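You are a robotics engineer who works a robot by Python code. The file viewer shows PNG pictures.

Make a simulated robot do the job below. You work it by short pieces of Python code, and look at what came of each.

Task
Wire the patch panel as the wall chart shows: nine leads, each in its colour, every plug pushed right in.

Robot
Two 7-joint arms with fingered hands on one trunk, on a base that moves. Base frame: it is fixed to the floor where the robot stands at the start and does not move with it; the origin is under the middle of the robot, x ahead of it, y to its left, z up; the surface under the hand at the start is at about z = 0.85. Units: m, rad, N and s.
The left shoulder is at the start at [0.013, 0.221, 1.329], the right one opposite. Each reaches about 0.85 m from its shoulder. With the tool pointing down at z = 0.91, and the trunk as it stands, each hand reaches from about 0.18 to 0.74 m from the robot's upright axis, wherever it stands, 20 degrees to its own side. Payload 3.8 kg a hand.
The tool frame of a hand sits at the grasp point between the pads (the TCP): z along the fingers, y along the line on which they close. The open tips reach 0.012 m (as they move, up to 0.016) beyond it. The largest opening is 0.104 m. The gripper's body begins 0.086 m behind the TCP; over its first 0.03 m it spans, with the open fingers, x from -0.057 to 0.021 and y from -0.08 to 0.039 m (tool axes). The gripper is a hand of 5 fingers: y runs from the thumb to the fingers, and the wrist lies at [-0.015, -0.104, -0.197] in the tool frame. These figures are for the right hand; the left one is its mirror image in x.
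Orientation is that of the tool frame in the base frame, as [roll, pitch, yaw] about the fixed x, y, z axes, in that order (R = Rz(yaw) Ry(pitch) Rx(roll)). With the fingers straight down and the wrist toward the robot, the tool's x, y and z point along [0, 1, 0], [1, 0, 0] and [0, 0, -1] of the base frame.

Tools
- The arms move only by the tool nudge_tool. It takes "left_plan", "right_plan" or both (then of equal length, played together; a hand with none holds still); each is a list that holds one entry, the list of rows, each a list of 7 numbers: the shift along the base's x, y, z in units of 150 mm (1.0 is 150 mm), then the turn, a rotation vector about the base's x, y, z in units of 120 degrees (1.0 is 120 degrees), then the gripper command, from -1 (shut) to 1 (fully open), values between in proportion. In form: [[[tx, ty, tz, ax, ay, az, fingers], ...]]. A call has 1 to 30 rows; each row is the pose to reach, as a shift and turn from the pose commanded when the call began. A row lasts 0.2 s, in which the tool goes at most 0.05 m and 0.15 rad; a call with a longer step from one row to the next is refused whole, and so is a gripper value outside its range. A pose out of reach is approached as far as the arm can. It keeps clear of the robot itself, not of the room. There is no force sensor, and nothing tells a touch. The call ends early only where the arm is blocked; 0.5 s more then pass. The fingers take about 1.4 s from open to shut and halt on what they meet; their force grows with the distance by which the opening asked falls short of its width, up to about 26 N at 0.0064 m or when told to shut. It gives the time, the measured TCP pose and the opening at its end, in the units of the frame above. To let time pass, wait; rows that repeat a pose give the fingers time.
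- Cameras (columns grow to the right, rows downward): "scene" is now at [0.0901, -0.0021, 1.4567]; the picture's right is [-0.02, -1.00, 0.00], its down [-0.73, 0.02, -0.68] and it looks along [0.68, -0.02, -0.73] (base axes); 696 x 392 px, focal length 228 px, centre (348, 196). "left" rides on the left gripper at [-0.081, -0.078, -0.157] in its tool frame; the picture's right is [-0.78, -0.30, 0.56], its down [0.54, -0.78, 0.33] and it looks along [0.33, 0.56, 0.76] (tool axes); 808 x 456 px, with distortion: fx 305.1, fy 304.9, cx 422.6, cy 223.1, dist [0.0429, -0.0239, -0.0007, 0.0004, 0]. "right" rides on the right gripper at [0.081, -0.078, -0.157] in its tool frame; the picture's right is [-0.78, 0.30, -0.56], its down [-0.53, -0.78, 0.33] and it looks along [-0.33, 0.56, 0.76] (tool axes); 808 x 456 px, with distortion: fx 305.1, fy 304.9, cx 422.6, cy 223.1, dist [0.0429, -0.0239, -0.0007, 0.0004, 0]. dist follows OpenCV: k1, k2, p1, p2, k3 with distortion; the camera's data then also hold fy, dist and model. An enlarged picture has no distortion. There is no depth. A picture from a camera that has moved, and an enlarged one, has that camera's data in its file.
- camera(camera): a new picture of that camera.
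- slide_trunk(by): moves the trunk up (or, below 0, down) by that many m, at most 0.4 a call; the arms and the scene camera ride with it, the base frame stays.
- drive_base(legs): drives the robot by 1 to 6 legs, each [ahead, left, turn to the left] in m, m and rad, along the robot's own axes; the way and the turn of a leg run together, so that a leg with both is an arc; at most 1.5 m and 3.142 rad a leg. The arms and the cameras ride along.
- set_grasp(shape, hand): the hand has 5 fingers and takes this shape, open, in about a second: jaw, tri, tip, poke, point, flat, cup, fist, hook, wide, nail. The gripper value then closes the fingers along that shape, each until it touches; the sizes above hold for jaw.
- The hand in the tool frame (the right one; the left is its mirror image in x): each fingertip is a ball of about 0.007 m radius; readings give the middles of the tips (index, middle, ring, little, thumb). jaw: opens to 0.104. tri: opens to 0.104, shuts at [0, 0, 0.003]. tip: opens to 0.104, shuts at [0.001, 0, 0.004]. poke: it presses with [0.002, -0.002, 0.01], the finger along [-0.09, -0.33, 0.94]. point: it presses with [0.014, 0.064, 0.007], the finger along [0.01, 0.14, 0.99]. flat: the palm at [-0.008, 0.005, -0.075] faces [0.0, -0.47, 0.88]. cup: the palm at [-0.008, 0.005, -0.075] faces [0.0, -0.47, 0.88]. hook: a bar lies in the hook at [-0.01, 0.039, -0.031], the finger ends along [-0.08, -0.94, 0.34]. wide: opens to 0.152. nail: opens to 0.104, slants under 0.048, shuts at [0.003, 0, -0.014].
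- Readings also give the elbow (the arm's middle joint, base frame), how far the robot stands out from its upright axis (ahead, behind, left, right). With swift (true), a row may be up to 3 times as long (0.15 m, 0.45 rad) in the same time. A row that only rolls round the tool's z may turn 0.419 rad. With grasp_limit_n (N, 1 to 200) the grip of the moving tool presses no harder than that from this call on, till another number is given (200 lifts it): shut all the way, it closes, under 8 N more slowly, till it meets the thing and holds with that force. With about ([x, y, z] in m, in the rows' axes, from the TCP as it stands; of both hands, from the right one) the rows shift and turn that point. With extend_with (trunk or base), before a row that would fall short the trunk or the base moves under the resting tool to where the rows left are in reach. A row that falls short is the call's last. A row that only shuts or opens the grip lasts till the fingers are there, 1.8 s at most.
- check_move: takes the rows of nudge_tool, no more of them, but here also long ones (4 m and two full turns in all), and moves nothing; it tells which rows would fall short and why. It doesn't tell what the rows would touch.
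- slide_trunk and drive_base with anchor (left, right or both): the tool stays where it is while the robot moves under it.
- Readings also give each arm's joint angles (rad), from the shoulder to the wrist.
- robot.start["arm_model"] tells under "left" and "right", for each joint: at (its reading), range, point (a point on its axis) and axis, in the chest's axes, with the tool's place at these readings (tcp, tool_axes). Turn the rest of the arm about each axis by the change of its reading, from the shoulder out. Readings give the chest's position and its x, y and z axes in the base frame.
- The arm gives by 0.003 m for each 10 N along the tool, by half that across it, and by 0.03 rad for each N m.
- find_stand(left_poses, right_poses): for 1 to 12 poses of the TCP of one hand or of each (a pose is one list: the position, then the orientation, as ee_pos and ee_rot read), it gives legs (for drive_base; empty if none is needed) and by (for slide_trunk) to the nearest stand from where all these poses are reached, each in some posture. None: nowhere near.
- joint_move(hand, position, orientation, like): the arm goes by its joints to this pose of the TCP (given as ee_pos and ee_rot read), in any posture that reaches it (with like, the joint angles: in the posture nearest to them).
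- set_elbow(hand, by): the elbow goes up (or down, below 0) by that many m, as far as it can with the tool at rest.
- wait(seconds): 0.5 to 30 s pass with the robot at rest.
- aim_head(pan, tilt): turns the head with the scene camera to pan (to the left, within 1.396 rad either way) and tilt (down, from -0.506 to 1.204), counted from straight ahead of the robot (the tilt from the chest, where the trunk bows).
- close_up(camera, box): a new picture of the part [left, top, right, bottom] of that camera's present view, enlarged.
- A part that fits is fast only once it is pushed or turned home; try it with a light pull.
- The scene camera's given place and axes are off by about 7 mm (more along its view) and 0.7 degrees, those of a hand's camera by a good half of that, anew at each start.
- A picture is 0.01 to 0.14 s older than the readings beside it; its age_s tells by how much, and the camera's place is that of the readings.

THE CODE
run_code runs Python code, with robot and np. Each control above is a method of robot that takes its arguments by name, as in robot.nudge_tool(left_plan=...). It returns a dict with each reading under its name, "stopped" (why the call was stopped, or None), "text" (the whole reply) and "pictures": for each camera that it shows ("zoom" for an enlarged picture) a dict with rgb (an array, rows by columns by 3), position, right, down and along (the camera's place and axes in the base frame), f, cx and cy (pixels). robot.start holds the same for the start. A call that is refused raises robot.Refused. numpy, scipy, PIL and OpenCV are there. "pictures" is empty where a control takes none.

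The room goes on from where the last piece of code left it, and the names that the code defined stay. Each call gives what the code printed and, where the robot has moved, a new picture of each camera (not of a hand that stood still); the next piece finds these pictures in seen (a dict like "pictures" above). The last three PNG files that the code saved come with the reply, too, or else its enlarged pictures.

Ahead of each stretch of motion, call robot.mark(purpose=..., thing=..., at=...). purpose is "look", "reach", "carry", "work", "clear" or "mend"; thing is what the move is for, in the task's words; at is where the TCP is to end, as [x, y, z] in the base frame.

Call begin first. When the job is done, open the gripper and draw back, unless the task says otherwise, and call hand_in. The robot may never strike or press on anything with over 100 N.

Request:
begin()

```text
The code runs in /workdir/runs/start0.
time_s: 0.0
left_ee_pos: [0.5168, 0.2102, 1.102]
left_ee_rot: [3.14, -0.001, 1.574]
left_finger_gap: 0.1036
left_shape: jaw
left_fingertips: [[-0.0059, 0.0581, 0.0029], [0.0116, 0.0587, 0.0049], [0.0271, 0.0593, -0.0004], [0.0434, 0.0569, -0.0193], [0.0, -0.0601, 0.0022]]
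left_joint angles: [0.559, 0.559, -0.351, 1.943, 0.482, -1.623, 0.483]
left_elbow: [0.168, 0.3662, 1.1266]
right_ee_pos: [0.4552, -0.1998, 1.0954]
right_ee_rot: [-3.141, 0.001, 1.572]
right_finger_gap: 0.1037
right_shape: jaw
right_fingertips: [[0.0066, 0.0581, 0.0027], [-0.0104, 0.059, 0.0036], [-0.0287, 0.0583, 0.0], [-0.043, 0.0575, -0.0189], [-0.0001, -0.0589, 0.0021]]
right_joint angles: [-0.705, 2.311, 0.485, 2.187, 1.047, -0.754, 1.504]
right_elbow: [0.1699, -0.4295, 1.4665]
trunk travel left (down, up): [-0.399, 0.058]
robot x, y, heading: [0.0005, 0.0013, -0.002]
stands out: [0.592, 0.33, 0.443, 0.506]
chest position: [-0.027, -0.0001, 1.33]
chest axes: [[0.9999, 0.0, -0.0101], [0.0, 1.0, 0.0], [0.0101, 0.0, 0.9999]]
head pan, tilt: [-0.024, 0.813]
at 0 s; pictures: scene, right, left
```

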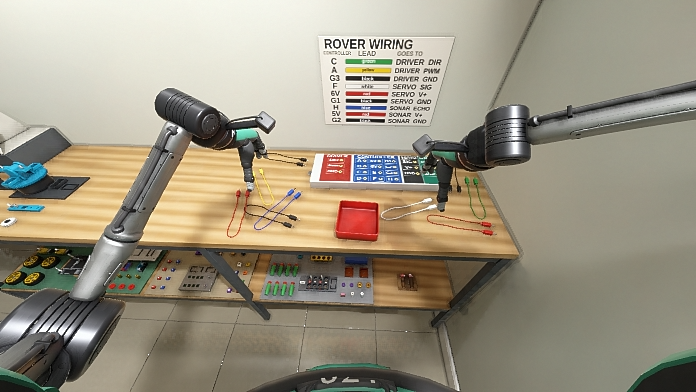

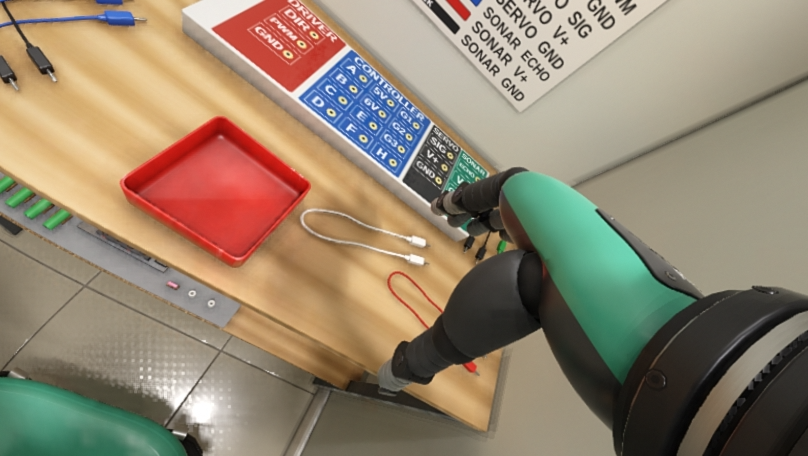

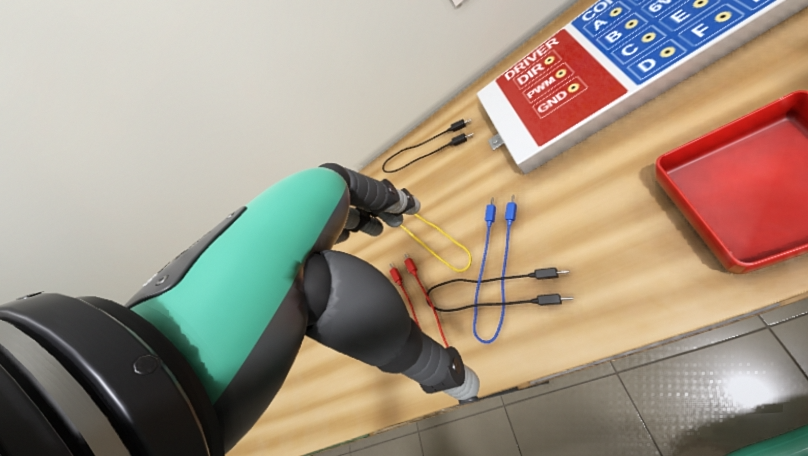

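```python
import numpy as np, cv2
from PIL import Image
print(robot.start.keys())
print(robot.start['arm_model'])
for k,p in robot.start['pictures'].items():
    print(k,{a:(b if a!='rgb' else b.shape) for a,b in p.items()})
def save(p,name):
    Image.fromarray(p['rgb'] if isinstance(p,dict) else p).save(name)
z1=robot.close_up(camera='scene',box=[310,28,470,132]); save(z1['pictures']['zoom'],'chart.png')
z2=robot.close_up(camera='scene',box=[300,135,470,215]); save(z2['pictures']['zoom'],'panel.png')
print(z1['text'])
print({a:(b if a!='rgb' else b.shape) for a,b in z1['pictures']['zoom'].items()})
```

```text
dict_keys(['stopped', 'text', 'time_s', 'left_ee_pos', 'left_ee_rot', 'left_finger_gap', 'left_shape', 'left_fingertips', 'left_joint angles', 'left_elbow', 'right_ee_pos', 'right_ee_rot', 'right_finger_gap', 'right_shape', 'right_fingertips', 'right_joint angles', 'right_elbow', 'trunk travel left (down, up)', 'robot x, y, heading', 'stands out', 'chest position', 'chest axes', 'head pan, tilt', 'pictures', 'arm_model'])
{'left': {'at': [0.55868, 0.5592, -0.35099, 1.9422, 0.48101, -1.62316, 0.48433], 'range': [[-1.15192, 2.96706], [-0.40143, 2.56563], [-2.56563, 2.56563], [0.03491, 2.51327], [-2.86234, 2.86234], [-2.00713, 2.00713], [-3.00197, 3.00197]], 'point': [[0.0398, 0.1521, 0.0003], [0.0398, 0.2211, 0.0003], [0.0791, 0.2676, -0.0627], [0.1974, 0.3674, -0.1995], [0.2896, 0.3302, -0.1547], [0.4388, 0.2267, -0.0252], [0.4723, 0.2267, -0.0688]], 'axis': [[0.0, -1.0, 0.0], [0.8479, 0.0, 0.5302], [-0.4494, -0.5305, 0.7188], [-0.0275, -0.796, -0.6046], [-0.6689, 0.4641, -0.5806], [-0.368, -0.8855, -0.2838], [-0.6099, -0.0005, 0.7925]], 'slides': [False, False, False, False, False, False, False], 'tcp': [0.5452, 0.2117, -0.2213], 'tool_axes': [[-0.0011, 1.0, -0.0002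], [0.9999, 0.0011, 0.0102], [0.0102, -0.0002, -0.9999]]}, 'right': {'at': [-0.70494, 2.31012, 0.48607, 2.1862, 1.04667, -0.75451, 1.50395], 'range': [[-1.15192, 2.96706], [-0.40143, 2.56563], [-2.56563, 2.56563], [0.03491, 2.51327], [-2.86234, 2.86234], [-2.00713, 2.00713], [-3.00197, 3.00197]], 'point': [[0.0398, -0.1521, 0.0003], [0.0398, -0.2211, 0.0003], [0.078, -0.2858, 0.0452], [0.1938, -0.4275, 0.141], [0.2701, -0.3683, 0.0904], [0.3772, -0.2158, -0.0321], [0.4108, -0.2158, -0.0757]], 'axis': [[0.0, -1.0, 0.0], [-0.7617, 0.0, 0.6479], [0.4366, -0.7389, 0.5133], [0.0674, 0.5958, 0.8003], [0.4804, 0.6836, -0.5494], [0.7908, -0.0668, 0.6084], [0.6098, 0.0003, -0.7926]], 'slides': [False, False, False, False, False, False, False], 'tcp': [0.4836, -0.2007, -0.2283], 'tool_axes': [[-0.0002, 1.0, 0.0003], [0.9999, 0.0002, 0.01], [0.01, 0.0003, -0.9999]]}}
scene {'position': array([ 0.0901, -0.0021,  1.4567]), 'right': array([-2.410e-02, -9.997e-01,  2.000e-04]), 'down': array([-0.7328,  0.0175, -0.6802]), 'along': array([ 0.68  , -0.0166, -0.733 ]), 'f': 228.1, 'cx': 348.0, 'cy': 196.0, 'age_s': 0.121, 'rgb': (392, 696, 3)}
right {'position': array([ 0.3752, -0.1194,  1.2533]), 'right': array([ 0.297 , -0.7756,  0.557 ]), 'down': array([-0.7767, -0.5356, -0.3316]), 'along': array([ 0.5555, -0.3341, -0.7615]), 'f': 305.1, 'cx': 422.6, 'cy': 223.1, 'fy': 304.9, 'dist': array([ 0.0429, -0.0239, -0.0007,  0.0004,  0.    ]), 'model': 'radial', 'age_s': 0.096, 'rgb': (456, 808, 3)}
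left {'position': array([0.4378, 0.1313, 1.2595]), 'right': array([-0.2959, -0.7765, -0.5563]), 'down': array([-0.7769,  0.5344, -0.3327]), 'along': array([ 0.5557,  0.3338, -0.7615]), 'f': 305.1, 'cx': 422.6, 'cy': 223.1, 'fy': 304.9, 'dist': array([ 0.0429, -0.0239, -0.0007,  0.0004,  0.    ]), 'model': 'radial', 'age_s': 0.129, 'rgb': (456, 808, 3)}
3.77 times; it has an f, cx and cy of its own
{'position': array([ 0.0901, -0.0021,  1.4567]), 'right': array([-2.410e-02, -9.997e-01,  2.000e-04]), 'down': array([-0.7328,  0.0175, -0.6802]), 'along': array([ 0.68  , -0.0166, -0.733 ]), 'f': 859.8, 'cx': 189.7, 'cy': 633.2, 'age_s': 0.121, 'rgb': (392, 696, 3)}
at 0 s; pictures: chart.png, panel.png
```

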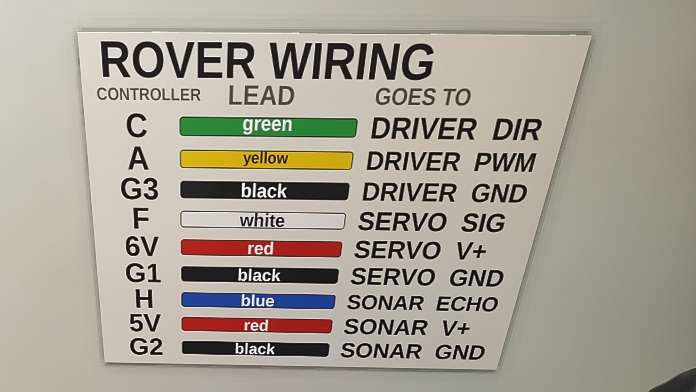

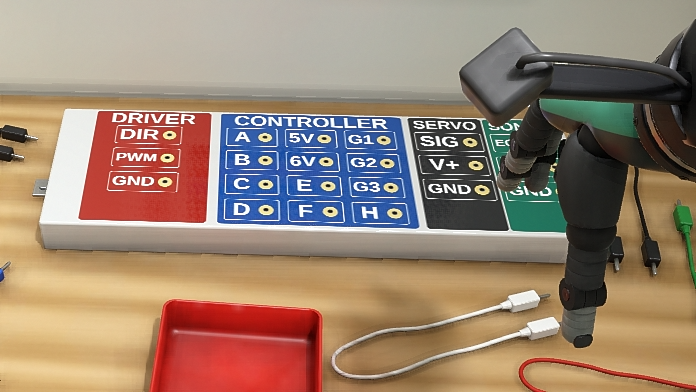

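```python
a=robot.close_up(camera='scene',box=[205,140,330,245])['pictures']['zoom']; save(a,'l.png')
b=robot.close_up(camera='scene',box=[370,150,520,250])['pictures']['zoom']; save(b,'r.png')
c=robot.close_up(camera='left',box=[360,100,620,360])['pictures']['zoom']; save(c,'lh.png')
```

```text
at 0 s; pictures: l.png, r.png, lh.png
```

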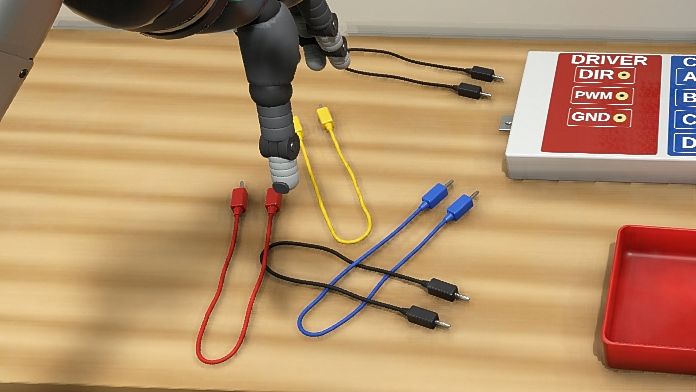

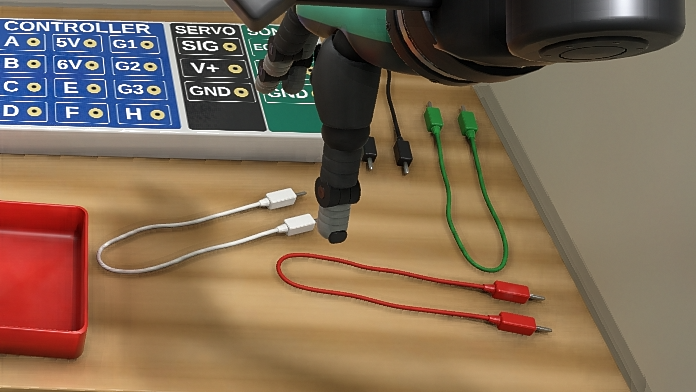

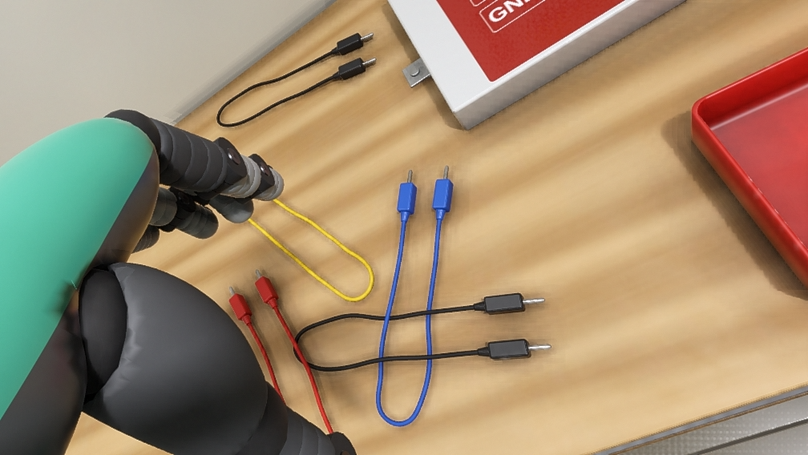

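```python
from scipy.spatial.transform import Rotation as Rot
def ray(p,u,v):
    if 'dist' in p and p['dist'] is not None:
        K=np.array([[p['f'],0,p['cx']],[0,p.get('fy',p['f']),p['cy']],[0,0,1]])
        x,y=cv2.undistortPoints(np.array([[[u,v]]],float),K,np.array(p['dist']))[0,0]
    else:
        x=(u-p['cx'])/p['f']; y=(v-p['cy'])/p['f']
    d=np.array(p['along'])+x*np.array(p['right'])+y*np.array(p['down'])
    return np.array(p['position']),d/np.linalg.norm(d)
def onz(p,u,v,z):
    o,d=ray(p,u,v); return o+d*(z-o[2])/d[2]
def proj(p,X):
    X=np.atleast_2d(X)-p['position']
    c=np.c_[X@p['right'],X@p['down'],X@p['along']]
    if 'dist' in p and p['dist'] is not None:
        K=np.array([[p['f'],0,p['cx']],[0,p.get('fy',p['f']),p['cy']],[0,0,1]])
        r=cv2.projectPoints(c,np.zeros(3),np.zeros(3),K,np.array(p['dist']))[0][:,0]
    else:
        r=np.c_[p['cx']+p['f']*c[:,0]/c[:,2],p['cy']+p['f']*c[:,1]/c[:,2]]
    return r[0] if len(r)==1 else r
def tri(*obs):
    A=np.zeros((3,3));b=np.zeros(3);rs=[]
    for p,u,v in obs:
        o,d=ray(p,u,v);M=np.eye(3)-np.outer(d,d);A+=M;b+=M@o;rs.append((o,M))
    X=np.linalg.solve(A,b)
    return X,[round(float(np.linalg.norm(M@(X-o))),4) for o,M in rs]
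def zoom(cam,box,name=None):
    p=robot.close_up(camera=cam,box=[int(x) for x in box])['pictures']['zoom']
    if name: save(p,name)
    return p
np.set_printoptions(precision=4,suppress=True,linewidth=160)
pR=zoom('right',[230,0,510,210],'pR.png')
pL=zoom('left',[470,0,750,160],'pL.png')
pS=zoom('scene',[308,145,440,200],'pS.png')
```

```text
at 0 s; pictures: pR.png, pL.png, pS.png
```

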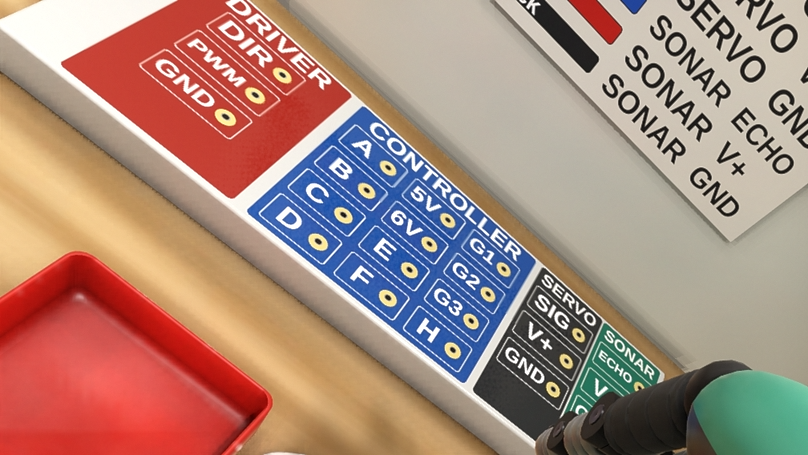

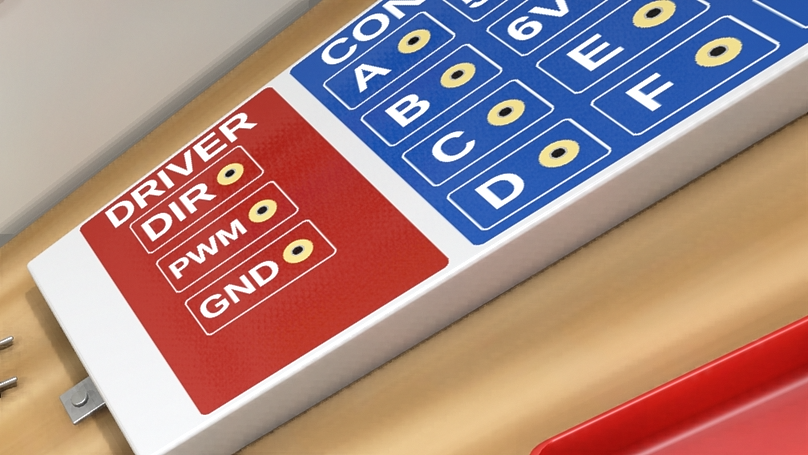

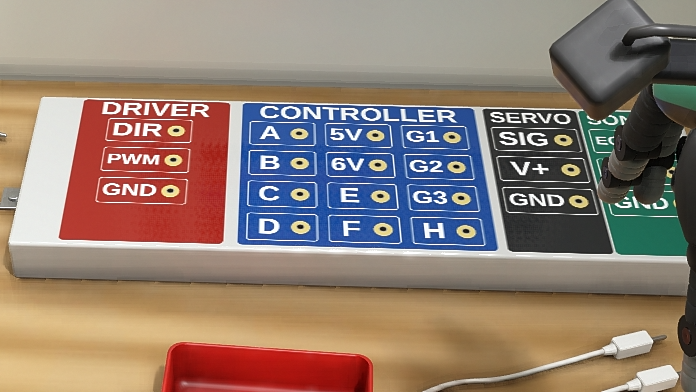

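```python
def ring(p,u,v,r=22):
    im=p['rgb'].astype(float)
    u0,v0=max(0,int(u-r)),max(0,int(v-r))
    s=im[v0:int(v+r)+1,u0:int(u+r)+1]
    k=4
    s=cv2.resize(s,None,fx=k,fy=k,interpolation=cv2.INTER_CUBIC)
    R,G,B=s[...,0],s[...,1],s[...,2]
    m=((G-B>22)&(G>120)&(R>140)&(R>=G-10)).astype(np.uint8)
    m=cv2.morphologyEx(m,cv2.MORPH_CLOSE,np.ones((5,5),np.uint8))
    cs,_=cv2.findContours(m,cv2.RETR_EXTERNAL,cv2.CHAIN_APPROX_NONE)
    cs=[c for c in cs if len(c)>30]
    if not cs: return None
    c0=np.array([(u-u0)*k,(v-v0)*k])
    c=min(cs,key=lambda c:np.linalg.norm(c[:,0].mean(0)-c0))
    (x,y),(a,b),t=cv2.fitEllipse(cv2.convexHull(c))
    return np.array([u0+(x+.5)/k,v0+(y+.5)/k,a/k,b/k])
oS=dict(DIR=(176,131),PWM=(173,160),DGND=(171,191),A=(299,134),B=(299,163),C=(300,195),D=(300,227),V5=(375,135),V6=(377,165),E=(379,196),F=(381,229),G1=(451,137),G2=(456,167),G3=(461,198),H=(466,231),SIG=(564,140),SV=(571,170),SGND=(579,201))
oR=dict(DIR=(282,75),PWM=(255,95),DGND=(225,117),A=(388,168),B=(367,190),C=(343,215),D=(318,242),V5=(448,220),V6=(429,244),E=(409,270),F=(388,298),G1=(503,269),G2=(488,294),G3=(471,321),H=(453,350),SIG=(579,335),SV=(566,361),SGND=(553,389))
oL=dict(DIR=(230,174),PWM=(263,211),DGND=(298,251),A=(414,41),B=(458,75),C=(506,112),D=(559,153),F=(719,52))
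OB0={}
for n in oS:
    ob=[]
    for p,o in((pS,oS),(pR,oR),(pL,oL)):
        if n in o:
            e=ring(p,*o[n],r=30 if p is pL else 16); ob.append((p,e[0],e[1]))
    OB0[n]=ob
    print(n,tri(*ob),tri(*ob[1:])[0] if len(ob)>2 else '', e[2:])
```

```text
DIR (array([0.8277, 0.0081, 0.8806]), [0.0036, 0.0022, 0.0015]) [0.8272 0.0089 0.8833] [18.2491 29.6089]
PWM (array([0.7929, 0.0103, 0.8801]), [0.0034, 0.0022, 0.0013]) [0.7922 0.011  0.883 ] [19.7186 31.0155]
DGND (array([0.758 , 0.0125, 0.8797]), [0.0031, 0.0022, 0.001]) [0.7572 0.0131 0.8826] [21.3749 32.5857]
A (array([ 0.8202, -0.0863,  0.8823]), [0.0039, 0.0025, 0.0015]) [ 0.8193 -0.0853  0.8857] [18.2345 34.2427]
B (array([ 0.7854, -0.0842,  0.882 ]), [0.0037, 0.0025, 0.0013]) [ 0.7844 -0.0832  0.8855] [19.7957 36.2248]
C (array([ 0.7505, -0.0821,  0.8818]), [0.0034, 0.0025, 0.0011]) [ 0.7495 -0.0812  0.8853] [21.5893 38.5679]
D (array([ 0.7155, -0.08  ,  0.8815]), [0.0032, 0.0026, 0.0009]) [ 0.7145 -0.0792  0.8851] [23.5596 41.2165]
V5 (array([ 0.8082, -0.1432,  0.8885]), [0.0033, 0.0033])  [10.4447 16.6621]
V6 (array([ 0.7807, -0.142 ,  0.8824]), [0.0033, 0.0033])  [11.308  17.4414]
E (array([ 0.7517, -0.1406,  0.8768]), [0.0032, 0.0032])  [12.3057 18.1951]
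F (array([ 0.7109, -0.1379,  0.8829]), [0.0035, 0.0028, 0.001]) [ 0.7098 -0.1367  0.8869] [24.5451 47.7354]
G1 (array([ 0.8079, -0.201 ,  0.8861]), [0.0036, 0.0036])  [10.0607 15.7121]
G2 (array([ 0.7871, -0.2023,  0.8739]), [0.0035, 0.0035])  [10.8457 16.4091]
G3 (array([ 0.7616, -0.2027,  0.8644]), [0.0032, 0.0032])  [11.7951 17.0549]
H (array([ 0.7303, -0.2018,  0.8591]), [0.0028, 0.0028])  [12.8241 17.8253]
SIG (array([ 0.906 , -0.3243,  0.8012]), [0.0034, 0.0034])  [10.1619 15.9841]
SV (array([ 0.8726, -0.325 ,  0.7941]), [0.0025, 0.0025])  [10.9369 16.6378]
SGND (array([ 0.8162, -0.3161,  0.8078]), [0.0018, 0.0018])  [11.7791 17.3434]
at 0 s; pictures: none, as the robot has not moved
```

```python
S0=robot.start['pictures']['scene']
for n,uv in dict(edgeL=(100,243),edgeM=(300,252),edgeR=(519,258),backR=(478,157),backL=(75,144),tray1=(337,201),tray2=(378,203),tray3=(378,240),tray4=(335,238)).items():
    print(n,onz(S0,*uv,0.85))
for n in oS:
    p,u,v=OB0[n][0]; p2,u2,v2=OB0[n][1]
    print(n,onz(p,u,v,0.882),onz(p2,u2,v2,0.882))
def path(p,pts,z=0.852):
    P=np.array([onz(p,u,v,z) for u,v in pts]); return P,np.linalg.norm(np.diff(P,axis=0),axis=1).sum()
L={'blackfar':(a,[(503,78),(470,72),(420,62),(370,51),(330,48),(310,55),(330,66),(400,80),(458,89),(491,95)]),
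'yellow':(a,[(321,103),(329,130),(345,163),(362,198),(370,222),(362,238),(345,241),(333,228),(318,190),(301,143),(294,111)]),
'redL':(a,[(241,181),(237,215),(228,262),(212,305),(199,340),(202,359),(220,361),(238,345),(250,300),(265,255),(272,213),(276,183)]),
'blue':(a,[(452,181),(422,208),(380,245),(335,280),(305,312),(300,328),(315,335),(345,320),(385,278),(420,245),(448,219),(478,191)]),
'blackL':(a,[(469,299),(428,285),(380,271),(330,252),(290,243),(265,250),(266,270),(290,281),(340,291),(405,312),(450,326)]),
'white':(b,[(306,194),(266,203),(200,221),(140,230),(105,243),(101,262),(125,272),(170,264),(220,244),(284,228),(322,219)]),
'redR':(b,[(544,299),(492,289),(420,279),(350,264),(300,255),(279,265),(290,284),(350,296),(420,311),(497,321),(551,331)]),
'green':(b,[(429,101),(437,134),(446,180),(452,225),(470,260),(492,270),(505,250),(495,215),(480,175),(472,138),(462,106)])}
for n,(p,pts) in L.items():
    P,l=path(p,pts,0.855); print(n,round(l,3),P[0],P[1],P[-2],P[-1])
print(onz(b,407,175,.855),onz(b,400,140,.855),onz(b,366,170,.855),onz(b,372,138,.855))
z=zoom('left',[520,255,590,315],'a.png')
z2=zoom('right',[390,220,450,280],'b.png')
z3=zoom('right',[440,215,520,275],'c.png')
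```

```text
edgeL [0.4758 0.7439 0.85  ]
edgeM [0.4306 0.1314 0.85  ]
edgeR [ 0.396  -0.5054  0.85  ]
backR [ 0.869 -0.582  0.85 ]
backL [1.0092 1.2318 0.85  ]
tray1 [0.6296 0.0239 0.85  ]
tray2 [ 0.6167 -0.1208  0.85  ]
tray3 [ 0.466  -0.1037  0.85  ]
tray4 [0.4764 0.0287 0.85  ]
DIR [0.8205 0.0066 0.882 ] [0.8288 0.0094 0.882 ]
PWM [0.7857 0.0089 0.882 ] [0.7936 0.0114 0.882 ]
DGND [0.751  0.0112 0.882 ] [0.7584 0.0133 0.882 ]
A [ 0.8147 -0.0871  0.882 ] [ 0.8241 -0.0849  0.882 ]
B [ 0.7799 -0.0848  0.882 ] [ 0.7888 -0.0829  0.882 ]
C [ 0.7451 -0.0825  0.882 ] [ 0.7535 -0.0809  0.882 ]
D [ 0.7103 -0.0802  0.882 ] [ 0.7183 -0.0789  0.882 ]
V5 [ 0.8111 -0.1448  0.882 ] [ 0.8211 -0.1432  0.882 ]
V6 [ 0.7763 -0.1425  0.882 ] [ 0.7858 -0.1411  0.882 ]
E [ 0.7415 -0.1402  0.882 ] [ 0.7505 -0.1391  0.882 ]
F [ 0.7067 -0.1379  0.882 ] [ 0.7153 -0.1371  0.882 ]
G1 [ 0.8075 -0.2026  0.882 ] [ 0.8182 -0.2015  0.882 ]
G2 [ 0.7727 -0.2003  0.882 ] [ 0.7828 -0.1994  0.882 ]
G3 [ 0.7379 -0.198   0.882 ] [ 0.7475 -0.1974  0.882 ]
H [ 0.7031 -0.1957  0.882 ] [ 0.7122 -0.1954  0.882 ]
SIG [ 0.8024 -0.2862  0.882 ] [ 0.8139 -0.286   0.882 ]
SV [ 0.7676 -0.284   0.882 ] [ 0.7785 -0.2839  0.882 ]
SGND [ 0.7327 -0.2817  0.882 ] [ 0.7432 -0.2819  0.882 ]
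blackfar 0.473 [0.8533 0.143  0.855 ] [0.865  0.1814 0.855 ] [0.835  0.1911 0.855 ] [0.8237 0.1535 0.855 ]
yellow 0.444 [0.8145 0.3373 0.855 ] [0.7701 0.3184 0.855 ] [0.7506 0.3428 0.855 ] [0.8018 0.3632 0.855 ]
redL 0.439 [0.6961 0.3884 0.855 ] [0.65   0.3784 0.855 ] [0.6518 0.3456 0.855 ] [0.6924 0.3528 0.855 ]
blue 0.43 [0.6911 0.1787 0.855 ] [0.655  0.2027 0.855 ] [0.64   0.1757 0.855 ] [0.6766 0.1513 0.855 ]
blackL 0.422 [0.5444 0.1444 0.855 ] [0.5608 0.1827 0.855 ] [0.5317 0.1982 0.855 ] [0.516  0.1572 0.855 ]
white 0.431 [ 0.6241 -0.3214  0.855 ] [ 0.6141 -0.2825  0.855 ] [ 0.5848 -0.2909  0.855 ] [ 0.5942 -0.3272  0.855 ]
redR 0.438 [ 0.5047 -0.4835  0.855 ] [ 0.5156 -0.4452  0.855 ] [ 0.4844 -0.4359  0.855 ] [ 0.474  -0.4747  0.855 ]
green 0.437 [ 0.7455 -0.4797  0.855 ] [ 0.6984 -0.4696  0.855 ] [ 0.6921 -0.5012  0.855 ] [ 0.7374 -0.5097  0.855 ]
[ 0.6453 -0.4213  0.855 ] [ 0.6911 -0.4311  0.855 ] [ 0.6525 -0.3855  0.855 ] [ 0.6944 -0.4051  0.855 ]
at 0 s; pictures: a.png, b.png, c.png
```

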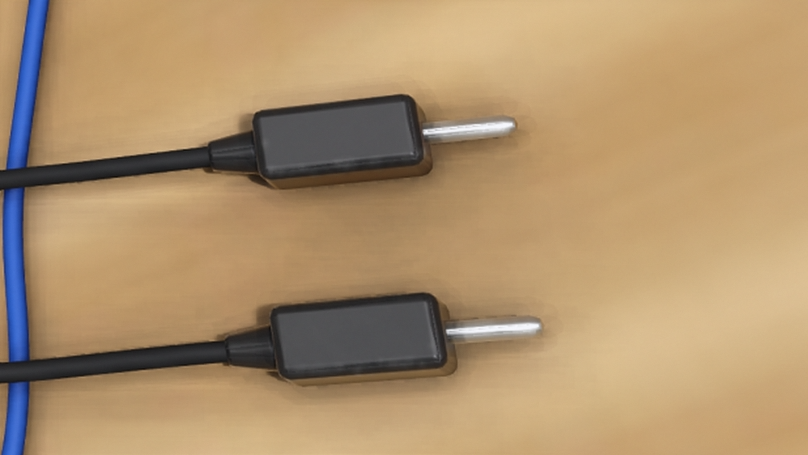

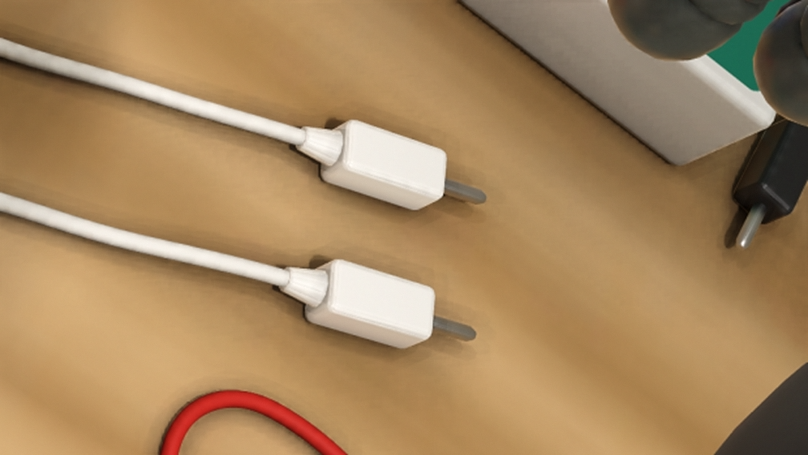

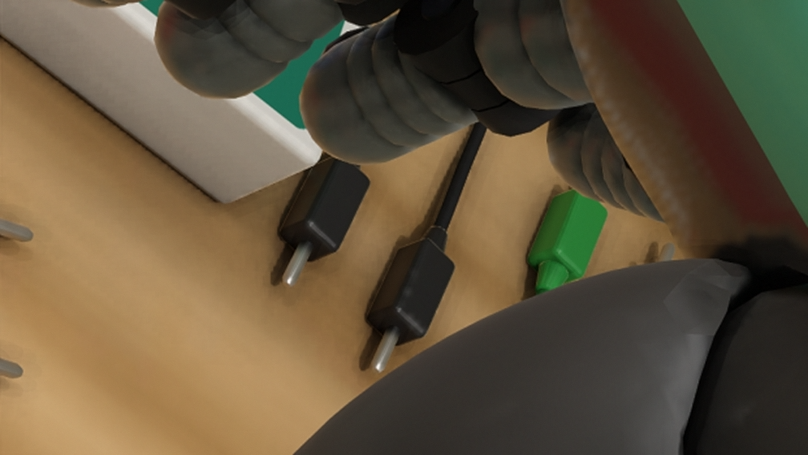

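```python
import time
# plug size
for uv in [(256,145),(418,130),(517,125),(208,156),(335,100),(341,172)]:
    print(onz(z,*uv,0.862 if uv[0] in(256,418,335,341) else 0.856))
print('floor',[onz(S0,*uv,0.0) for uv in [(442,325),(460,391),(200,316),(268,319),(433,325)]])
def Rins(h,th,hand):
    h=np.array([np.cos(h),np.sin(h),0]);Z=np.array([0,0,1.])
    zt=-np.cos(th)*Z+np.sin(th)*h; xt=-np.sin(th)*Z-np.cos(th)*h
    if hand=='left': xt=-xt
    return np.c_[xt,np.cross(zt,xt),zt]
def Rpick(psi,th,hand):
    d=np.array([np.cos(psi),np.sin(psi),0]);Z=np.array([0,0,1.])
    zt=np.cos(th)*d-np.sin(th)*Z; xt=np.sin(th)*d+np.cos(th)*Z
    if hand=='left': xt=-xt
    return np.c_[xt,np.cross(zt,xt),zt]
def pose(p,R): return list(map(float,p))+list(map(float,Rot.from_matrix(R).as_euler('xyz')))
d2r=np.pi/180
print(robot.find_stand(right_poses=[pose([.82,-.14,.9],Rins(0,45*d2r,'right')),pose([.81,-.36,.9],Rins(0,45*d2r,'right'))])['text'])
print(robot.find_stand(left_poses=[pose([.82,0,.9],Rins(0,45*d2r,'left')),pose([.86,.165,.86],Rpick(-106*d2r,45*d2r,'left'))])['text'])
zoom('scene',[380,200,600,392],'a.png');zoom('scene',[180,230,470,392],'b.png');zoom('scene',[420,0,696,200],'c.png')
```

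```text
[0.5619 0.1852 0.862 ]
[0.5517 0.1617 0.862 ]
[0.5469 0.1487 0.856 ]
[0.5659 0.1939 0.856 ]
[0.5623 0.1704 0.862 ]
[0.5514 0.1755 0.862 ]
floor [array([ 0.4233, -0.5478,  0.    ]), array([ 0.1363, -0.5479,  0.    ]), array([0.5042, 0.8541, 0.    ]), array([0.4786, 0.4528, 0.    ]), array([ 0.4245, -0.4964,  0.    ])]
legs: [[0.075, -0.075, 0.0], [0.0, 0.0, 0.262]]
by: -0.3
legs: [[0.15, 0.075, 0.0], [0.0, 0.0, -0.262]]
by: -0.3
at 0 s; pictures: scene, a.png, b.png, c.png
```

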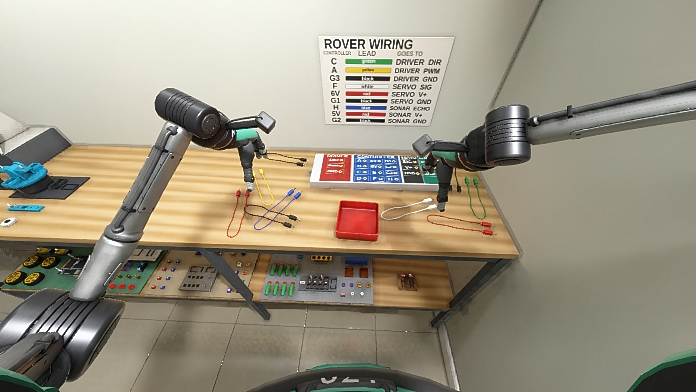

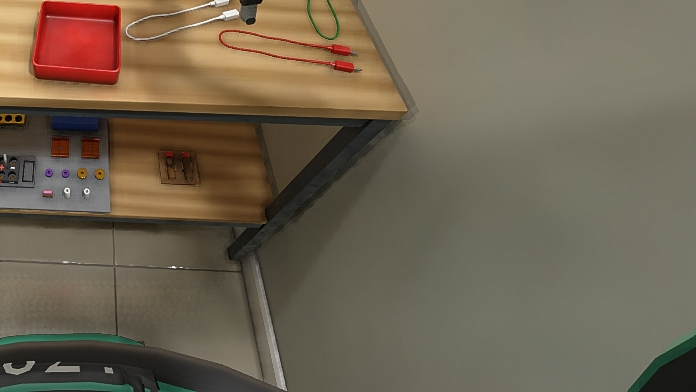

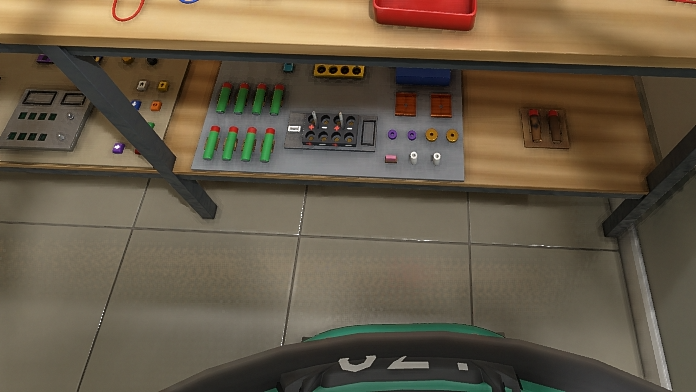

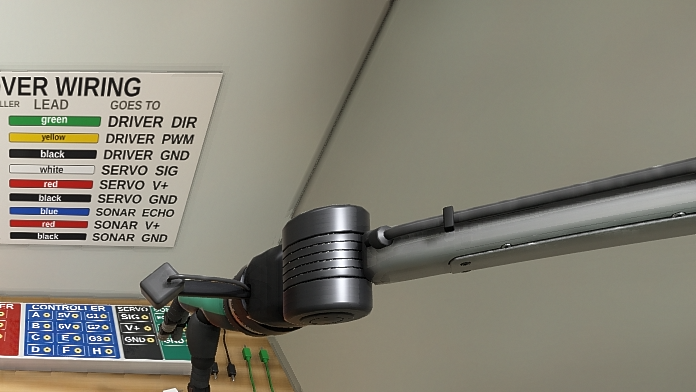

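```python
for th in (35,45):
  for x in (0.66,0.7,0.74,0.78,0.82):
    r=robot.find_stand(right_poses=[pose([x,-.2,.9],Rins(0,th*d2r,'right'))])
    print(th,x,r['text'].replace('\n',' '))
print('tiles')
pb=zoom('scene',[180,230,470,392])
for uv in [(0,221),(133,228),(300,235),(470,243),(618,250),(77,390),(148,185),(287,335),(303,190),(472,325),(468,200),(622,240),(655,380),(215,218),(606,234)]:
    print(uv,onz(pb,*uv,0))
```

```text
35 0.66 legs: [[0.075, 0.0, 0.0]] by: -0.1
35 0.7 legs: [[0.075, 0.0, 0.0]] by: -0.2
35 0.74 legs: [[0.075, 0.0, 0.0]] by: -0.3
35 0.78 legs: [[0.15, 0.075, 0.0]] by: -0.2
35 0.82 legs: [[0.15, 0.075, 0.0]] by: -0.3
45 0.66 legs: [] by: -0.2
45 0.7 legs: [] by: -0.3
45 0.74 legs: [[0.075, 0.0, 0.0]] by: -0.2
45 0.78 legs: [[0.075, 0.0, 0.0]] by: -0.3
45 0.82 legs: [[0.15, 0.075, 0.0]] by: -0.3
tiles
(0, 221) [ 0.4815  0.9592 -0.    ]
(133, 228) [0.4585 0.6344 0.    ]
(300, 235) [0.434 0.234 0.   ]
(470, 243) [ 0.4076 -0.1672  0.    ]
(618, 250) [ 0.3849 -0.5107  0.    ]
(77, 390) [0.1647 0.6559 0.    ]
(148, 185) [0.5553 0.6269 0.    ]
(287, 335) [0.244  0.2419 0.    ]
(303, 190) [0.5341 0.2369 0.    ]
(472, 325) [ 0.2517 -0.1548  0.    ]
(468, 200) [ 0.5012 -0.1723  0.    ]
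(622, 240) [ 0.4052 -0.5262  0.    ]
(655, 380) [ 0.1519 -0.5186  0.    ]
(215, 218) [0.4756 0.4431 0.    ]
(606, 234) [ 0.4187 -0.4919  0.    ]
at 0 s; pictures: scene, 029_zoom.png
```

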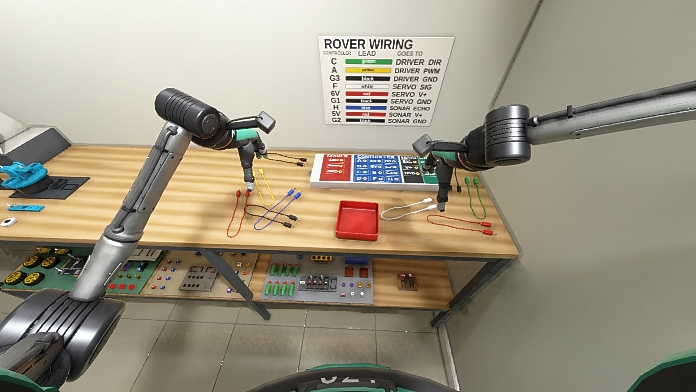

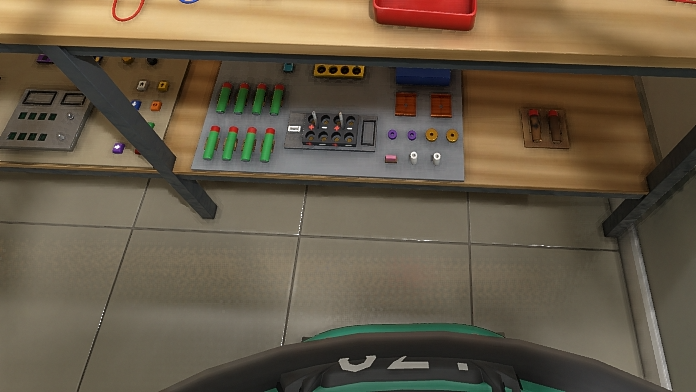

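```python
R0=robot.start['pictures']['right'];L0=robot.start['pictures']['left']
pa=zoom('right',[0,230,400,456],'a.png');pl=zoom('left',[560,300,808,456],'b.png')
for zz in (0,0.2,0.3,0.45):
    print(zz,[onz(R0,*uv,zz) for uv in [(5,376),(100,400),(180,432),(195,440)]],onz(L0,770,432,zz),onz(pb,390,324,zz))
```

```text
0 [array([0.183, 0.231, 0.   ]), array([0.2104, 0.0191, 0.    ]), array([ 0.1982, -0.1975,  0.    ]), array([ 0.191 , -0.2445,  0.    ])] [ 0.1947 -0.0103  0.    ] [0.2577 0.022  0.    ]
0.2 [array([0.2137, 0.1751, 0.2   ]), array([ 0.2367, -0.003 ,  0.2   ]), array([ 0.2264, -0.1851,  0.2   ]), array([ 0.2204, -0.2245,  0.2   ])] [0.2333 0.0122 0.2   ] [0.2347 0.0187 0.2   ]
0.3 [array([0.229 , 0.1472, 0.3   ]), array([ 0.2499, -0.0141,  0.3   ]), array([ 0.2406, -0.1788,  0.3   ]), array([ 0.2351, -0.2145,  0.3   ])] [0.2526 0.0234 0.3   ] [0.2232 0.017  0.3   ]
0.45 [array([0.252 , 0.1052, 0.45  ]), array([ 0.2696, -0.0306,  0.45  ]), array([ 0.2618, -0.1695,  0.45  ]), array([ 0.2571, -0.1996,  0.45  ])] [0.2815 0.0403 0.45  ] [0.2059 0.0145 0.45  ]
at 0 s; pictures: a.png, b.png
```

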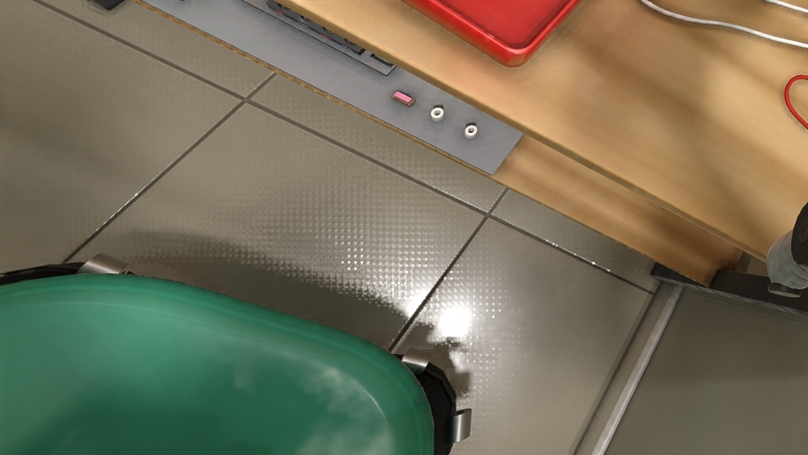

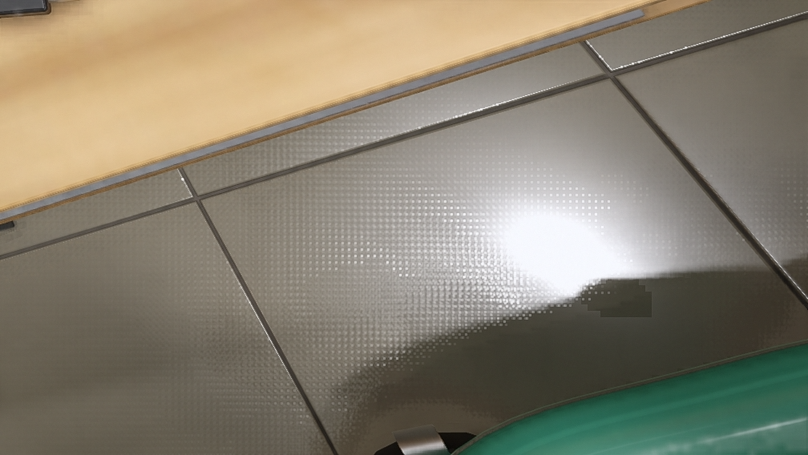

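```python
print('shelf',tri((pb,464,181),(pa,494,174)))
print('leg foot',tri((pb,606,234),(pa,652,274)))
print('tile',tri((pb,470,243),(pa,488,214)),tri((pb,300,235),(pa,245,98)))
print('tray',tri((S0,337,201),(R0,220,116),(L0,657,161)),tri((S0,378,203),(R0,311,184)),tri((S0,335,234),(R0,121,181),(L0,733,270)))
print('wall',[onz(pa,*uv,0) for uv in [(660,290),(575,450)]],[onz(pa,*uv,0.08) for uv in [(682,290),(603,450)]])
print('chart corner',tri((S0,437.3,123.7),(R0,521,111)))
AM=robot.start['arm_model']
def _rot(ax,a):
    K=np.array([[0,-ax[2],ax[1]],[ax[2],0,-ax[0]],[-ax[1],ax[0],0]]);return np.eye(3)+np.sin(a)*K+(1-np.cos(a))*K@K
for h in AM:
    m=AM[h]; m['A']=np.array(m['axis']);m['A']/=np.linalg.norm(m['A'],axis=1)[:,None];m['P']=np.array(m['point']);m['lo'],m['hi']=np.array(m['range']).T
    U,_,V=np.linalg.svd(np.array(m['tool_axes']).T);m['R']=U@V
def fk(h,q,ch):
    m=AM[h];R=ch[1].copy();t=ch[0].copy();pts=[];axs=[]
    for i in range(7):
        pts.append(R@m['P'][i]+t);axs.append(R@m['A'][i])
        Ri=_rot(m['A'][i],q[i]-m['at'][i]);t=t+R@(m['P'][i]-Ri@m['P'][i]);R=R@Ri
    return R@np.array(m['tcp'])+t,R@m['R'],np.array(pts),np.array(axs)
def chest(r): return (np.array(r['chest position']),np.array(r['chest axes']).T)
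def ik(h,p,R,ch,q0,it=60,mg=0.06):
    m=AM[h];q=np.array(q0,float)
    for _ in range(it):
        pp,RR,pts,axs=fk(h,q,ch)
        e=np.r_[p-pp,0.3*Rot.from_matrix(R@RR.T).as_rotvec()]
        if np.linalg.norm(e)<2e-4: return q,0.
        J=np.r_[np.cross(axs,pp-pts).T,0.3*axs.T]
        act=np.ones(7)
        for _ in range(2):
            Ja=J*act;dq=Ja.T@np.linalg.solve(Ja@Ja.T+1e-4*np.eye(6),e)
            bad=((q>=m['hi']-mg-1e-6)&(dq>0))|((q<=m['lo']+mg+1e-6)&(dq<0))
            if not bad.any():break
            act[bad]=0
        dq*=min(1,0.4/max(1e-9,np.abs(dq).max()))
        q=np.clip(q+dq,m['lo']+mg,m['hi']-mg)
    return q,float(np.linalg.norm(e))
ch0=chest(robot.start)
for h in AM: print(fk(h,robot.start[h+'_joint angles'],ch0)[0],robot.start[h+'_ee_pos'])
```

```text
shelf (array([ 0.4559, -0.1342,  0.2873]), [0.0002, 0.0002])
leg foot (array([ 0.4295, -0.508 , -0.0482]), [0.0001, 0.0001])
tile (array([ 0.4196, -0.1716, -0.0522]), [0.0016, 0.0016]) (array([ 0.4418,  0.2402, -0.0282]), [0.002, 0.002])
tray (array([0.6024, 0.0148, 0.8839]), [0.008, 0.0045, 0.0042]) (array([ 0.5982, -0.1145,  0.8738]), [0.0025, 0.0025]) (array([0.4819, 0.0287, 0.8697]), [0.0033, 0.0065, 0.0034])
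wall [array([ 0.4073, -0.5226,  0.    ]), array([ 0.1447, -0.5009,  0.    ])] [array([ 0.4184, -0.537 ,  0.08  ]), array([ 0.1684, -0.5203,  0.08  ])]
chart corner (array([ 0.7236, -0.278 ,  1.0872]), [0.0155, 0.0155])
[0.5158 0.2112 1.1036] [0.5168, 0.2102, 1.102]
[ 0.4537 -0.2007  1.0963] [0.4552, -0.1998, 1.0954]
at 0 s; pictures: none, as the robot has not moved
```

```python
def wallclear(P,r):
    P=np.atleast_2d(P)
    return np.minimum(np.minimum(P[:,1]+0.505+0.065*P[:,0],0.92+0.065*P[:,1]-P[:,0]),np.where(P[:,0]>0.42-r,P[:,2]-0.85,1))-r
def camoff(h): return np.array([0.081 if h=='right' else -0.081,-0.078,-0.157])
def clear(h,q,ch):
    p,R,pts,ax=fk(h,q,ch)
    c=[wallclear(pts[3],0.075)[0],wallclear(pts[5],0.06)[0],wallclear(p+R@camoff(h),0.035)[0]]
    # elbow and wrist against the trunk
    for P,r in((pts[3],0.06),(pts[5],0.05),(pts[4],0.05)):
        l=ch[1].T@(P-ch[0]); c.append(max(l[0]-0.13,abs(l[1])-0.16)-r)
    return min(c)
def mkch(x,y,yaw,dz):
    R=Rot.from_euler('z',yaw).as_matrix(); return (np.array([x,y,0])+R@np.array([-0.027,0,1.33+dz]),R)
rng=np.random.default_rng(0)
SEEDS=[np.array(s) for s in ([0.56,0.56,-0.35,1.94,0.48,-1.2,0.48],[0.8,0.3,0,1.2,0,-.5,0],[0.3,1.2,-0.3,1.3,0.8,-0.8,0.8],[0.8,0.5,0,1.2,1.5,-.5,0],[0.8,0.5,0,1.2,-1.5,-.5,0],[0.8,0.5,0,1.2,0,.8,0],[-0.5,2.0,.4,1.5,1,-0.7,1.5],[0.8,0.5,0,1.2,-1.5,.8,1.5],[0.8,0.5,0,1.2,1.5,.8,-1.5])]
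def best(h,p,R,ch,all=False):
    out=[]
    for s in SEEDS:
        q,e=ik(h,np.array(p),R,ch,s,40)
        if e==0: out.append((clear(h,q,ch),q))
    out.sort(key=lambda t:-t[0])
    if all: return out
    return out[0] if out else (None,None)
PL=dict(blackfar=([.85,.17],-106),yellow=([.785,.34],24),redL=([.672,.365],11),blue=([.665,.177],-33),blackL=([.54,.17],-112),white=([.605,-.305],-75),redR=([.495,-.46],-105),green=([.72,-.49],-12),blackR=([.67,-.41],170))
t0=time.time()
for base in [(0.16,0.05,-0.06,-0.15),(0.16,-0.05,-0.06,-0.15),(0.15,0.0,-0.45,-0.15),(0.17,0.25,-0.06,-0.15)]:
    ch=mkch(*base);print(base)
    for n,(xy,ps) in PL.items():
        print('  ',n,[(h,(lambda c:None if c is None else round(c,3))(best(h,xy+[.858],Rpick(ps*d2r,45*d2r,h),ch)[0])) for h in('left','right')])
    for n,xy in dict(DIR=[.825,.008],V5=[.818,-.143],SIG=[.81,-.285],ECHO=[.805,-.36]).items():
        for h,hs in(('left',(-30,0,30,60)),('right',(30,0,-30,-60))):
            print('  ',n,h,[(a_,(lambda c:None if c is None else round(c,3))(best(h,xy+[.9],Rins(a_*d2r,45*d2r,h),ch)[0])) for a_ in hs])
print(time.time()-t0)
```

```text
(0.16, 0.05, -0.06, -0.15)
   blackfar [('left', None), ('right', None)]
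   yellow [('left', np.float64(0.041)), ('right', None)]
   redL [('left', np.float64(0.077)), ('right', None)]
   blue [('left', np.float64(0.077)), ('right', None)]
   blackL [('left', np.float64(0.077)), ('right', None)]
   white [('left', np.float64(0.063)), ('right', np.float64(0.077))]
   redR [('left', None), ('right', np.float64(0.077))]
   green [('left', None), ('right', np.float64(0.077))]
   blackR [('left', None), ('right', None)]
   DIR left [(-30, np.float64(0.069)), (0, np.float64(0.069)), (30, np.float64(0.069)), (60, np.float64(0.069))]
   DIR right [(30, np.float64(0.069)), (0, np.float64(0.069)), (-30, np.float64(0.069)), (-60, np.float64(0.069))]
   V5 left [(-30, None), (0, np.float64(0.069)), (30, None), (60, None)]
   V5 right [(30, None), (0, np.float64(0.069)), (-30, np.float64(0.069)), (-60, np.float64(0.069))]
   SIG left [(-30, None), (0, None), (30, None), (60, None)]
   SIG right [(30, None), (0, np.float64(0.069)), (-30, np.float64(0.069)), (-60, np.float64(0.069))]
   ECHO left [(-30, None), (0, None), (30, None), (60, None)]
   ECHO right [(30, None), (0, np.float64(0.025)), (-30, np.float64(0.069)), (-60, np.float64(0.069))]
(0.16, -0.05, -0.06, -0.15)
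   blackfar [('left', None), ('right', None)]
   yellow [('left', np.float64(0.047)), ('right', None)]
   redL [('left', np.float64(0.077)), ('right', None)]
   blue [('left', np.float64(0.077)), ('right', None)]
   blackL [('left', np.float64(0.077)), ('right', None)]
   white [('left', np.float64(0.002)), ('right', np.float64(0.077))]
   redR [('left', np.float64(0.036)), ('right', np.float64(0.006))]
   green [('left', None), ('right', np.float64(0.032))]
   blackR [('left', None), ('right', None)]
   DIR left [(-30, np.float64(0.069)), (0, np.float64(0.069)), (30, np.float64(0.069)), (60, np.float64(0.069))]
   DIR right [(30, None), (0, np.float64(0.069)), (-30, np.float64(0.069)), (-60, None)]
   V5 left [(-30, np.float64(0.069)), (0, np.float64(0.069)), (30, np.float64(0.069)), (60, None)]
   V5 right [(30, np.float64(0.069)), (0, np.float64(0.069)), (-30, np.float64(0.069)), (-60, np.float64(0.069))]
   SIG left [(-30, None), (0, None), (30, None), (60, None)]
   SIG right [(30, None), (0, np.float64(0.052)), (-30, np.float64(0.069)), (-60, np.float64(0.066))]
   ECHO left [(-30, None), (0, None), (30, None), (60, None)]
   ECHO right [(30, None), (0, np.float64(0.025)), (-30, np.float64(0.029)), (-60, np.float64(0.063))]
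(0.15, 0.0, -0.45, -0.15)
   blackfar [('left', np.float64(0.077)), ('right', None)]
   yellow [('left', np.float64(0.04)), ('right', None)]
   redL [('left', np.float64(0.077)), ('right', None)]
   blue [('left', np.float64(0.077)), ('right', None)]
   blackL [('left', np.float64(0.077)), ('right', None)]
   white [('left', np.float64(0.006)), ('right', None)]
   redR [('left', np.float64(0.035)), ('right', np.float64(0.077))]
   green [('left', None), ('right', np.float64(0.077))]
   blackR [('left', None), ('right', None)]
   DIR left [(-30, np.float64(0.069)), (0, np.float64(0.069)), (30, np.float64(0.069)), (60, np.float64(0.069))]
   DIR right [(30, None), (0, None), (-30, None), (-60, None)]
   V5 left [(-30, np.float64(0.069)), (0, np.float64(0.069)), (30, np.float64(0.069)), (60, np.float64(0.069))]
   V5 right [(30, None), (0, None), (-30, np.float64(0.069)), (-60, None)]
   SIG left [(-30, np.float64(0.069)), (0, np.float64(0.069)), (30, np.float64(0.069)), (60, None)]
   SIG right [(30, None), (0, None), (-30, np.float64(0.069)), (-60, np.float64(0.069))]
   ECHO left [(-30, None), (0, None), (30, None), (60, None)]
   ECHO right [(30, None), (0, None), (-30, np.float64(0.069)), (-60, np.float64(0.069))]
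(0.17, 0.25, -0.06, -0.15)
   blackfar [('left', None), ('right', None)]
   yellow [('left', np.float64(0.077)), ('right', np.float64(0.052))]
   redL [('left', np.float64(-0.009)), ('right', np.float64(0.037))]
   blue [('left', np.float64(-0.005)), ('right', None)]
   blackL [('left', np.float64(0.077)), ('right', None)]
   white [('left', None), ('right', np.float64(0.077))]
   redR [('left', None), ('right', None)]
   green [('left', None), ('right', np.float64(0.077))]
   blackR [('left', None), ('right', None)]
   DIR left [(-30, None), (0, None), (30, None), (60, None)]
   DIR right [(30, None), (0, np.float64(0.069)), (-30, np.float64(0.069)), (-60, np.float64(0.069))]
   V5 left [(-30, None), (0, None), (30, None), (60, None)]
   V5 right [(30, None), (0, np.float64(0.069)), (-30, np.float64(0.069)), (-60, np.float64(0.069))]
   SIG left [(-30, None), (0, None), (30, None), (60, None)]
   SIG right [(30, None), (0, None), (-30, np.float64(0.069)), (-60, np.float64(0.069))]
   ECHO left [(-30, None), (0, None), (30, None), (60, None)]
   ECHO right [(30, None), (0, None), (-30, None), (-60, np.float64(0.069))]
52.03315782546997
at 0 s; pictures: none, as the robot has not moved
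```

```python
robot.mark(purpose='reach',thing='leads',at=[0.52,0.21,1.10])
r=robot.set_grasp(shape='tip',hand='left')
r=robot.set_grasp(shape='tip',hand='right')
print(r['text'])
zoom('scene',[200,95,300,200],'a.png');zoom('scene',[400,125,500,220],'b.png')
```

```text
time_s: 1.8
left_ee_pos: [0.5167, 0.2102, 1.102]
left_ee_rot: [3.14, -0.001, 1.574]
left_finger_gap: 0.0983
left_shape: tip
left_fingertips: [[0.0004, 0.0579, 0.0013], [0.0086, -0.0031, -0.0459], [0.025, -0.0083, -0.0547], [0.037, -0.0075, -0.062], [0.0, -0.0601, 0.0021]]
left_joint angles: [0.559, 0.559, -0.351, 1.943, 0.482, -1.623, 0.483]
left_elbow: [0.1703, 0.367, 1.1287]
right_ee_pos: [0.4551, -0.1998, 1.0955]
right_ee_rot: [-3.141, 0.001, 1.572]
right_finger_gap: 0.103
right_shape: tip
right_fingertips: [[0.0005, 0.0584, 0.0034], [-0.0088, -0.0023, -0.0434], [-0.0254, -0.0065, -0.0527], [-0.0367, -0.0085, -0.0553], [-0.0001, -0.0589, 0.0021]]
right_joint angles: [-0.705, 2.311, 0.485, 2.187, 1.047, -0.756, 1.504]
right_elbow: [0.1699, -0.4295, 1.4665]
trunk travel left (down, up): [-0.399, 0.058]
robot x, y, heading: [0.0005, 0.0013, -0.002]
stands out: [0.583, 0.33, 0.443, 0.506]
chest position: [-0.027, -0.0001, 1.33]
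chest axes: [[0.9999, 0.0, -0.01], [0.0, 1.0, 0.0], [0.01, 0.0, 0.9999]]
head pan, tilt: [-0.024, 0.813]
at 2 s; pictures: scene, left, a.png, b.png
```

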